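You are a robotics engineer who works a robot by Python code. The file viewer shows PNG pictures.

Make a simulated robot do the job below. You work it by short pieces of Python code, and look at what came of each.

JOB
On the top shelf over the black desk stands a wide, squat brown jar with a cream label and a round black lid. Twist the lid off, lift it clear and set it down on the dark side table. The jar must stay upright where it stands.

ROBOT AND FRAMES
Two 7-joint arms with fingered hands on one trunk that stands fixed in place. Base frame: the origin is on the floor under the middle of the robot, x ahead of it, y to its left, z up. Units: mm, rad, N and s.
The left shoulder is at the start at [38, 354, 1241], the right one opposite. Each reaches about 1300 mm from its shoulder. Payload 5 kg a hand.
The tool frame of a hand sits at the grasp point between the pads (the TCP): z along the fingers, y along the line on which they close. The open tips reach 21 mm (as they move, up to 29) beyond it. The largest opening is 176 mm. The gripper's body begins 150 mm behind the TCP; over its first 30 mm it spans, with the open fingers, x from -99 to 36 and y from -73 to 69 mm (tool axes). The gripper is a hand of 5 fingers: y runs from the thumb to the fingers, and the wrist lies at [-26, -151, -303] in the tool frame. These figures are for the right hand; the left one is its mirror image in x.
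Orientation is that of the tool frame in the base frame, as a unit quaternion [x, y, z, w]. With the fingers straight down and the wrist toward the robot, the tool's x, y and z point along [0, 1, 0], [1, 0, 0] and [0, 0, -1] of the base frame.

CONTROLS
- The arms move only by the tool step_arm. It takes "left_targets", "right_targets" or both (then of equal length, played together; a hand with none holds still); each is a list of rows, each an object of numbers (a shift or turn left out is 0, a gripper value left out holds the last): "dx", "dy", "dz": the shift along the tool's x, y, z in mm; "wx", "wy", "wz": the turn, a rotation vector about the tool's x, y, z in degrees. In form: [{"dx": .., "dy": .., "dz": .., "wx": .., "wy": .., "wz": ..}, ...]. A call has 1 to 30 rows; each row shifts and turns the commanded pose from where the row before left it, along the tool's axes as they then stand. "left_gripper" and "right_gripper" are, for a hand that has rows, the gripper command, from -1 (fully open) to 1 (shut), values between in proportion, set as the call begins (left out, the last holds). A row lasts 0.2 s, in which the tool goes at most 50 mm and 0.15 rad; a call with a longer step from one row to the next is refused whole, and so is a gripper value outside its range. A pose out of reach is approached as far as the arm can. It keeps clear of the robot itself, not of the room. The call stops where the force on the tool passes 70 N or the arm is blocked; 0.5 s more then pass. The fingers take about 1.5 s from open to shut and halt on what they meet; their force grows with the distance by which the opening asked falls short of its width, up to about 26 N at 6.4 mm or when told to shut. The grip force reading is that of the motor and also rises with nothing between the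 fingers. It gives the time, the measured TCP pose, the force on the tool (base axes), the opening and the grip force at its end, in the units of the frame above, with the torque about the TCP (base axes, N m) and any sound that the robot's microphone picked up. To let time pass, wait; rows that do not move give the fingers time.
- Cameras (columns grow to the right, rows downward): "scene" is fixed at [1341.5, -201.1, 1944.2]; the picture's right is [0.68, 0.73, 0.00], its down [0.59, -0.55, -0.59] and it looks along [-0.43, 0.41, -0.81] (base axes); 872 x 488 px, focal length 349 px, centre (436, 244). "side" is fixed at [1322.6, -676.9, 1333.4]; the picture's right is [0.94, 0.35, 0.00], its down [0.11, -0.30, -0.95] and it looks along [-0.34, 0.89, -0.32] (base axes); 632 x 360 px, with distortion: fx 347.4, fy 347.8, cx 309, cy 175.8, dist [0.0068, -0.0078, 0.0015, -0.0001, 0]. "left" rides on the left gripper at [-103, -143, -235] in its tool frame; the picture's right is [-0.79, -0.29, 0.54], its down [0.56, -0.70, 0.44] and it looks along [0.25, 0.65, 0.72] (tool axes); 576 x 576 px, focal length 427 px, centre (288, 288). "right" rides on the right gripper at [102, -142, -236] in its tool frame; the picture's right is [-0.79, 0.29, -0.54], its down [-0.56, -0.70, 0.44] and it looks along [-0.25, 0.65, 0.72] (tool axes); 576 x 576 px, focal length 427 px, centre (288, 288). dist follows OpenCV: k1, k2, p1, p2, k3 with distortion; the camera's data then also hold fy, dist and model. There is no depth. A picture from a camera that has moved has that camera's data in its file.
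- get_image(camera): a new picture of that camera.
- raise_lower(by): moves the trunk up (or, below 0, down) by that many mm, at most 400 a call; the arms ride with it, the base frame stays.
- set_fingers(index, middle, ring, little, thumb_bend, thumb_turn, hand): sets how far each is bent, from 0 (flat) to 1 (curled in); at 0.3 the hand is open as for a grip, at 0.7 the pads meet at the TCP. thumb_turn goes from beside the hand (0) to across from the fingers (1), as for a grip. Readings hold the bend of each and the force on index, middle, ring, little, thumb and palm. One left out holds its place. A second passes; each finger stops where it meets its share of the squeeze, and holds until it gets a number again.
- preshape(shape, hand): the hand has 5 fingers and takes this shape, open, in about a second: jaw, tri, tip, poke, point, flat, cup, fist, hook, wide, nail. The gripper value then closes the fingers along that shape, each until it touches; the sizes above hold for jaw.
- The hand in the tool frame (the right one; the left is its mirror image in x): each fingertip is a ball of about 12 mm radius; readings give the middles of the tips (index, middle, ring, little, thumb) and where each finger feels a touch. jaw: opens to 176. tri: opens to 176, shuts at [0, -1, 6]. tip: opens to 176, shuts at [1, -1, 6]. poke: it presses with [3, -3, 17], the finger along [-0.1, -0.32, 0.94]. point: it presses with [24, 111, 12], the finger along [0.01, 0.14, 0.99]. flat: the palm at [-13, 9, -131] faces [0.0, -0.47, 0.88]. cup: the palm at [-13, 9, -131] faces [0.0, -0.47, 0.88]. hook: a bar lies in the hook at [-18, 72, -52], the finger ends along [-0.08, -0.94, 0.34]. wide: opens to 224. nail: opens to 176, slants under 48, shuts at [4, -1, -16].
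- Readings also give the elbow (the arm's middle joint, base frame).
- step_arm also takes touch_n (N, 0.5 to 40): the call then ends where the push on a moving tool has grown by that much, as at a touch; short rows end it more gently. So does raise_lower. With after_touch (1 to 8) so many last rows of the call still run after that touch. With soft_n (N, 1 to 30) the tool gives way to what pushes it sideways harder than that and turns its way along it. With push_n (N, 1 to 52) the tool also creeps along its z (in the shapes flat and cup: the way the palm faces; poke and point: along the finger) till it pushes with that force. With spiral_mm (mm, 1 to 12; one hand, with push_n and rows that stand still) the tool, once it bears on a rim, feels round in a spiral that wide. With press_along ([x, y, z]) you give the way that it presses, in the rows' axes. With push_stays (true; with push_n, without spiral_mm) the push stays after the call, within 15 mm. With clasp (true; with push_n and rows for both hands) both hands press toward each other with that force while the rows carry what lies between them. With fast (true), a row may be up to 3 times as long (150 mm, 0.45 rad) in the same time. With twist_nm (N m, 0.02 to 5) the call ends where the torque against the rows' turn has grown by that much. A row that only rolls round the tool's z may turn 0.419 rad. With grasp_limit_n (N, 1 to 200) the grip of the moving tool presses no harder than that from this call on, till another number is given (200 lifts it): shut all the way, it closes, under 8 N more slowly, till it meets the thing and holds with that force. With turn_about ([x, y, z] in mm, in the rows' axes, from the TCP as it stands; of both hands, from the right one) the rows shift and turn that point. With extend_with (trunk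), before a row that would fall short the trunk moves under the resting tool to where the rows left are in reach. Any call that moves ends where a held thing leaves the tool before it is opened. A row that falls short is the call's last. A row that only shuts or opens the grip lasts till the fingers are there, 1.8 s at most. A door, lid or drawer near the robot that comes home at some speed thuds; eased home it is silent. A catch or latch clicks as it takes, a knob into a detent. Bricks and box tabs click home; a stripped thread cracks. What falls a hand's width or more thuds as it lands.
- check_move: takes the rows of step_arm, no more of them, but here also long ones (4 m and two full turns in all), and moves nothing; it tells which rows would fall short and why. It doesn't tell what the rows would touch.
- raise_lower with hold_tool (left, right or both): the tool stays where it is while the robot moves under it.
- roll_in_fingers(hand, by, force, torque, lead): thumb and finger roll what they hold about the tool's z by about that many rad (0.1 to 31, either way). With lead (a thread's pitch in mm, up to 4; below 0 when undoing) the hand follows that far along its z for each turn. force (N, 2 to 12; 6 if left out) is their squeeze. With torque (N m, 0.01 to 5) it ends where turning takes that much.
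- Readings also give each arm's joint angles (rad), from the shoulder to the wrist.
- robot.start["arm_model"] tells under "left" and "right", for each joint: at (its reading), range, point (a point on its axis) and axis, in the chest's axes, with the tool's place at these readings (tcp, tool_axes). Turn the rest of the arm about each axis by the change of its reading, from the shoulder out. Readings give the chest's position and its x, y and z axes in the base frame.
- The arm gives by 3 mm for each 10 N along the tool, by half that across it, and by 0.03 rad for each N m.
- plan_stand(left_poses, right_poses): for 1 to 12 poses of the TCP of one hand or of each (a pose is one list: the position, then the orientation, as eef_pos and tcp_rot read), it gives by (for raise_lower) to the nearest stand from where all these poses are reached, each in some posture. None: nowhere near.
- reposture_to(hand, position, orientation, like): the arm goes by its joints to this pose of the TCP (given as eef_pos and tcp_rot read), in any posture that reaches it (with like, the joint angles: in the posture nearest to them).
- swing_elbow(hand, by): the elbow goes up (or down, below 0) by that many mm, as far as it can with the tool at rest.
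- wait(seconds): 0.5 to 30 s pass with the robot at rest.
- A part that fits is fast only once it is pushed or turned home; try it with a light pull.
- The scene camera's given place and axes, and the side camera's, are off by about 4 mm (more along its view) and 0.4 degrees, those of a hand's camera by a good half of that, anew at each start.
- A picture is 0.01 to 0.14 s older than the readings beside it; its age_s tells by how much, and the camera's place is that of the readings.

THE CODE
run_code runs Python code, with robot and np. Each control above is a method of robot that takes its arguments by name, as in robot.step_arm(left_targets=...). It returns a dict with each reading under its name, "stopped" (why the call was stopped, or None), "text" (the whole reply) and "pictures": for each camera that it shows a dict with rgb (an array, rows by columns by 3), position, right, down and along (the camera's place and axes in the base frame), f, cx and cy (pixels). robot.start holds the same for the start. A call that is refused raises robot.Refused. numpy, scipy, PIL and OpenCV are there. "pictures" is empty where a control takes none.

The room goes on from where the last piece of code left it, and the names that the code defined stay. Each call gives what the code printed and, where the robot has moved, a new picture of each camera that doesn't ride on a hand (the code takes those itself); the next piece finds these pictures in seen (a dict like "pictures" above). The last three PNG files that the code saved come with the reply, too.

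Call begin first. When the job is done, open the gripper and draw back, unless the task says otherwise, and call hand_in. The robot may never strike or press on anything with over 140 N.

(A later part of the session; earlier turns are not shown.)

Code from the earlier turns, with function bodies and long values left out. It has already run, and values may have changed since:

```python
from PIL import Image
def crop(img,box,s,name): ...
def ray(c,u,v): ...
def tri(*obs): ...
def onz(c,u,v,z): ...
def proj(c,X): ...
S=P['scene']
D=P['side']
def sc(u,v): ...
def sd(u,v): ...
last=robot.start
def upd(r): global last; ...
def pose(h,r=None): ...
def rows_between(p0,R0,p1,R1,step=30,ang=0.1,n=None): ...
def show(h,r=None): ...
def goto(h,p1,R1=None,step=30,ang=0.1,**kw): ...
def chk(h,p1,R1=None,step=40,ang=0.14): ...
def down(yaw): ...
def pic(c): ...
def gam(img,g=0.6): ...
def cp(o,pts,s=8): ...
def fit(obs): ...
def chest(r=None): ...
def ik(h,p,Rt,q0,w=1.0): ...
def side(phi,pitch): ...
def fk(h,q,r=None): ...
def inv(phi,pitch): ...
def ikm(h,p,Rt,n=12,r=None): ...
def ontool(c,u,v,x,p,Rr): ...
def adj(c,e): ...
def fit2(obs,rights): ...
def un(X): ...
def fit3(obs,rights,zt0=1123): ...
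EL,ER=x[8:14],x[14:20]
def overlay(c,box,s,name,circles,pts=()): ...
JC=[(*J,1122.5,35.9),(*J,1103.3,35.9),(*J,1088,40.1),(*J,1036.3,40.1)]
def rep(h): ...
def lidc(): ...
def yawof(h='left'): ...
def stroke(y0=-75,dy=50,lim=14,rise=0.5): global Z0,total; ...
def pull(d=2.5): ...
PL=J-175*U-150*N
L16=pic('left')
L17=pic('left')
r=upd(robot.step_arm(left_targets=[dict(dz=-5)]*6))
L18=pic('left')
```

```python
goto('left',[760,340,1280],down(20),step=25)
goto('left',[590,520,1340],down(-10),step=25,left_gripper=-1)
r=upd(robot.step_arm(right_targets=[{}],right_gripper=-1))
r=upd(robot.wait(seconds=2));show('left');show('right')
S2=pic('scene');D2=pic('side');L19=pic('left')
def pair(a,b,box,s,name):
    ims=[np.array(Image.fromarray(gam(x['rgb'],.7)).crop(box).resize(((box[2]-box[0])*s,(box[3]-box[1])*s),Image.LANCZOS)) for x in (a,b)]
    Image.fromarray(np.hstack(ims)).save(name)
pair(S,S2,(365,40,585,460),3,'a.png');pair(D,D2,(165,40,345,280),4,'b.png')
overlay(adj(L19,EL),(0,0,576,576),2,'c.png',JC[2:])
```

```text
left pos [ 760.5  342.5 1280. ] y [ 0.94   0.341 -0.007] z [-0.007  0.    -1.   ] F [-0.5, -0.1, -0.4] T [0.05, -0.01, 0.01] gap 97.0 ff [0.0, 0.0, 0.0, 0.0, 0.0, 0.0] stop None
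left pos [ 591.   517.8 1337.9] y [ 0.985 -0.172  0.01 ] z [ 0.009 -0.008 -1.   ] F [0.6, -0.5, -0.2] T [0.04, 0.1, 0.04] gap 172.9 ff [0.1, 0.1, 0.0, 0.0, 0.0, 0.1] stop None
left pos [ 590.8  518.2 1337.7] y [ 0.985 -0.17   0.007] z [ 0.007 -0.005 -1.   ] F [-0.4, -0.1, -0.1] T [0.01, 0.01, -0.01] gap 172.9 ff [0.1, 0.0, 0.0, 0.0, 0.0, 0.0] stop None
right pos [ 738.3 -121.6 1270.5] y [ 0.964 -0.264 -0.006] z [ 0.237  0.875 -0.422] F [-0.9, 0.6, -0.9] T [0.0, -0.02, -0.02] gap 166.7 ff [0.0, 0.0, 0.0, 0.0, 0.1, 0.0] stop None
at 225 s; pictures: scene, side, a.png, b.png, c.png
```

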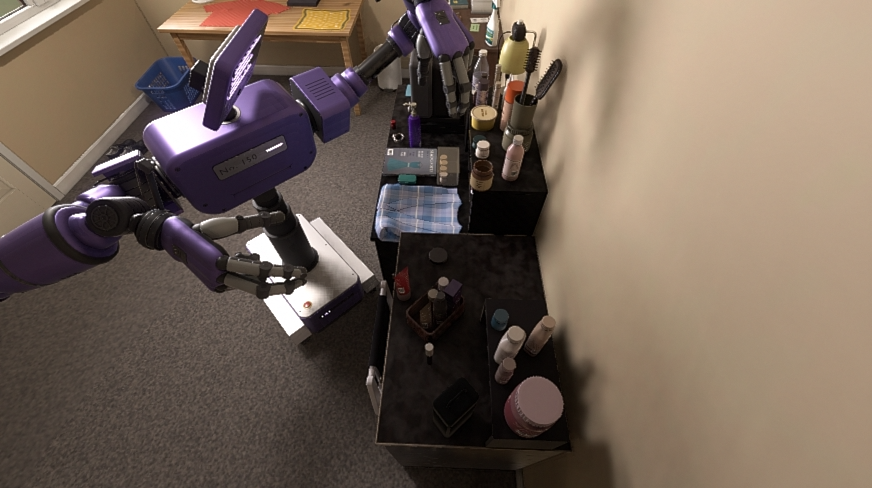

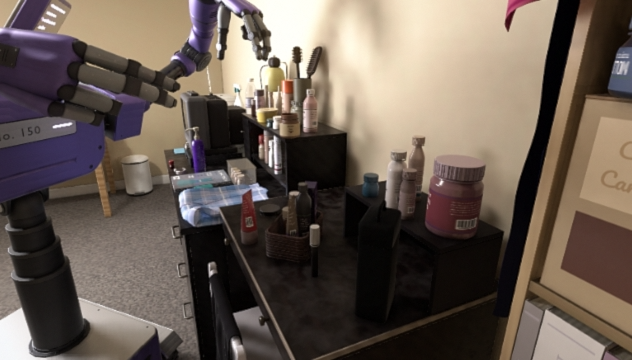

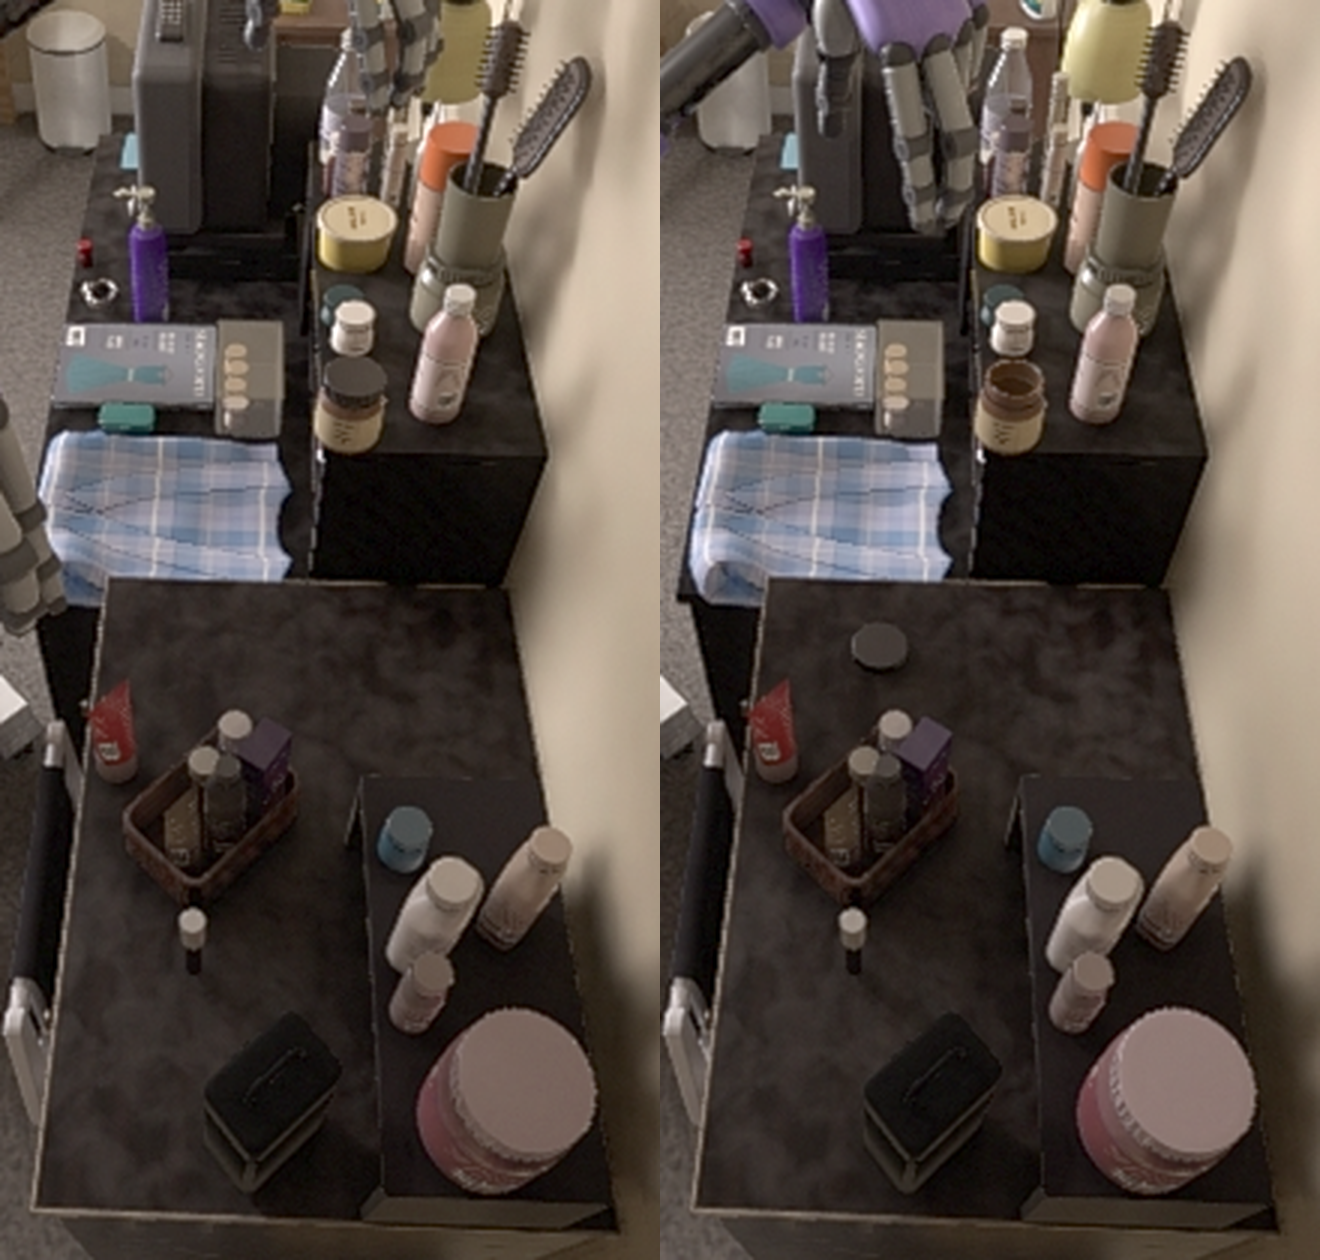

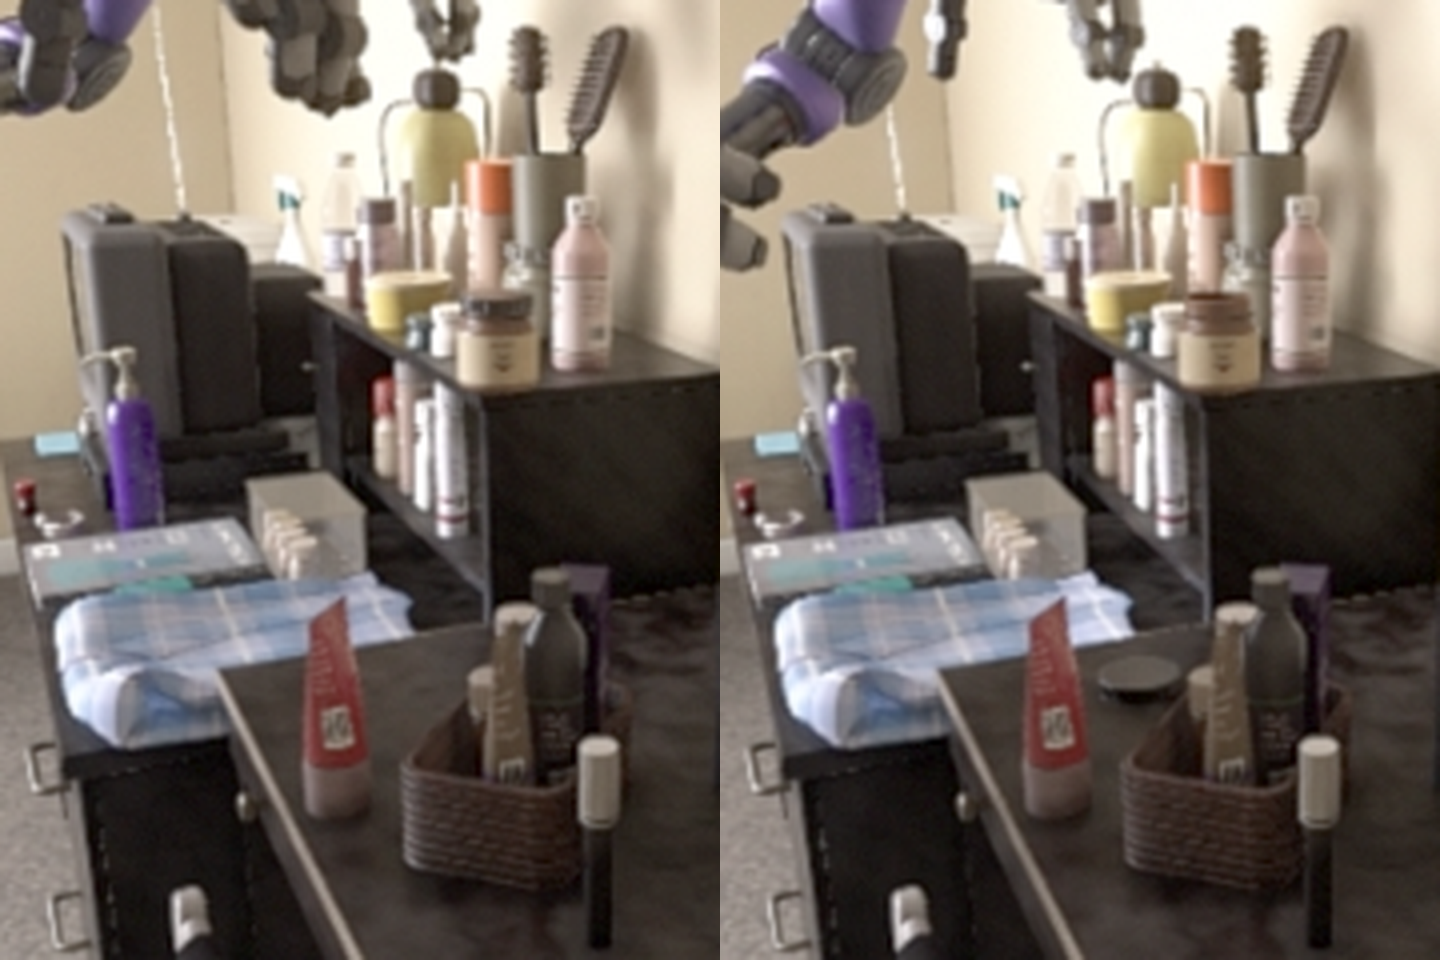

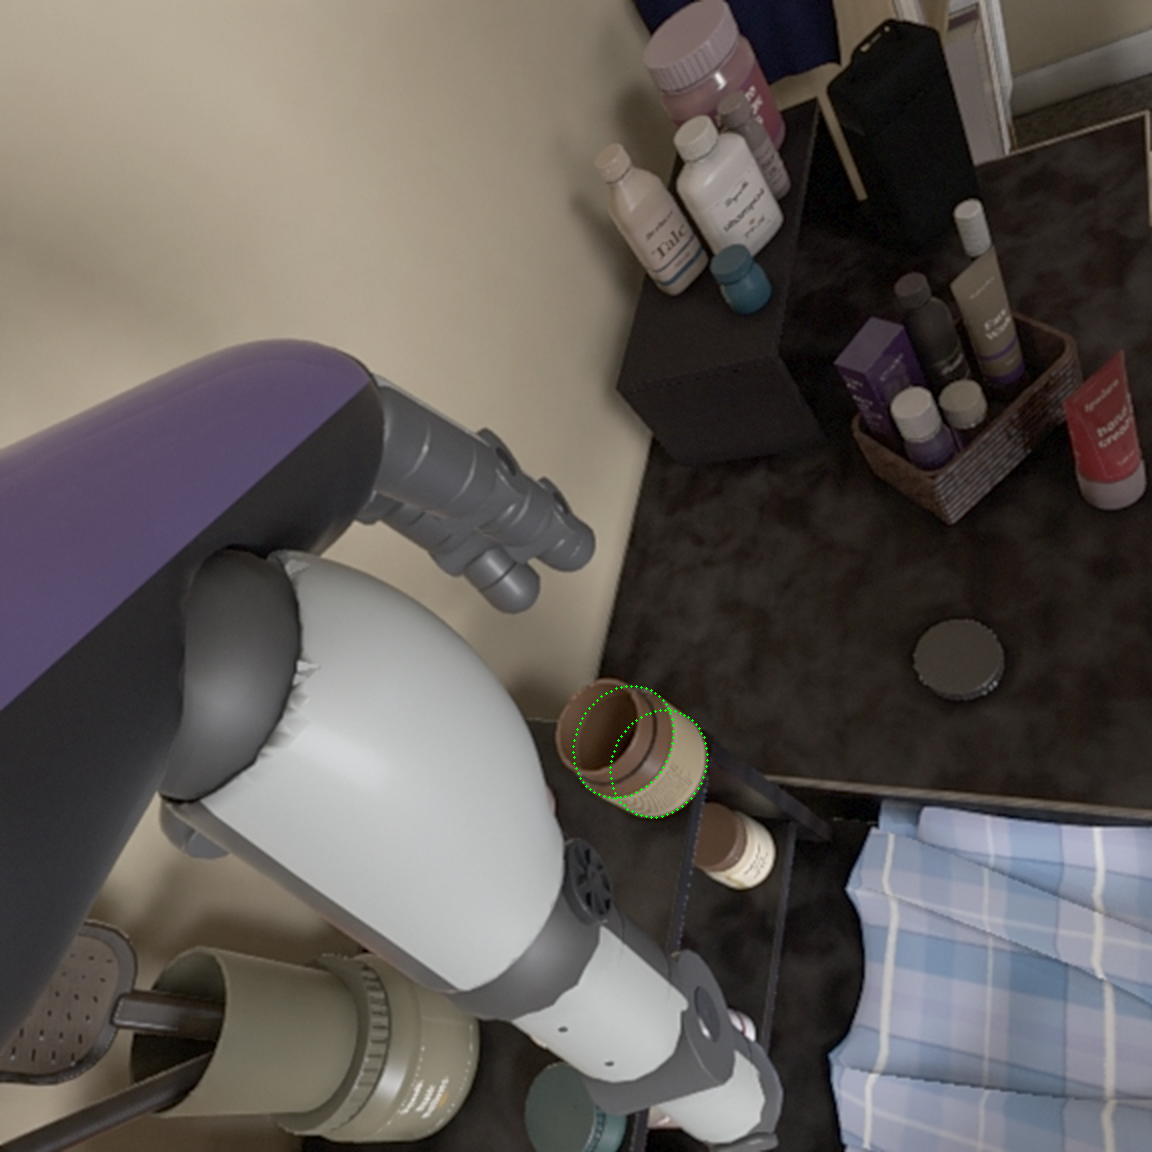

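Request:
hand_in()

```text
Handed in.
```

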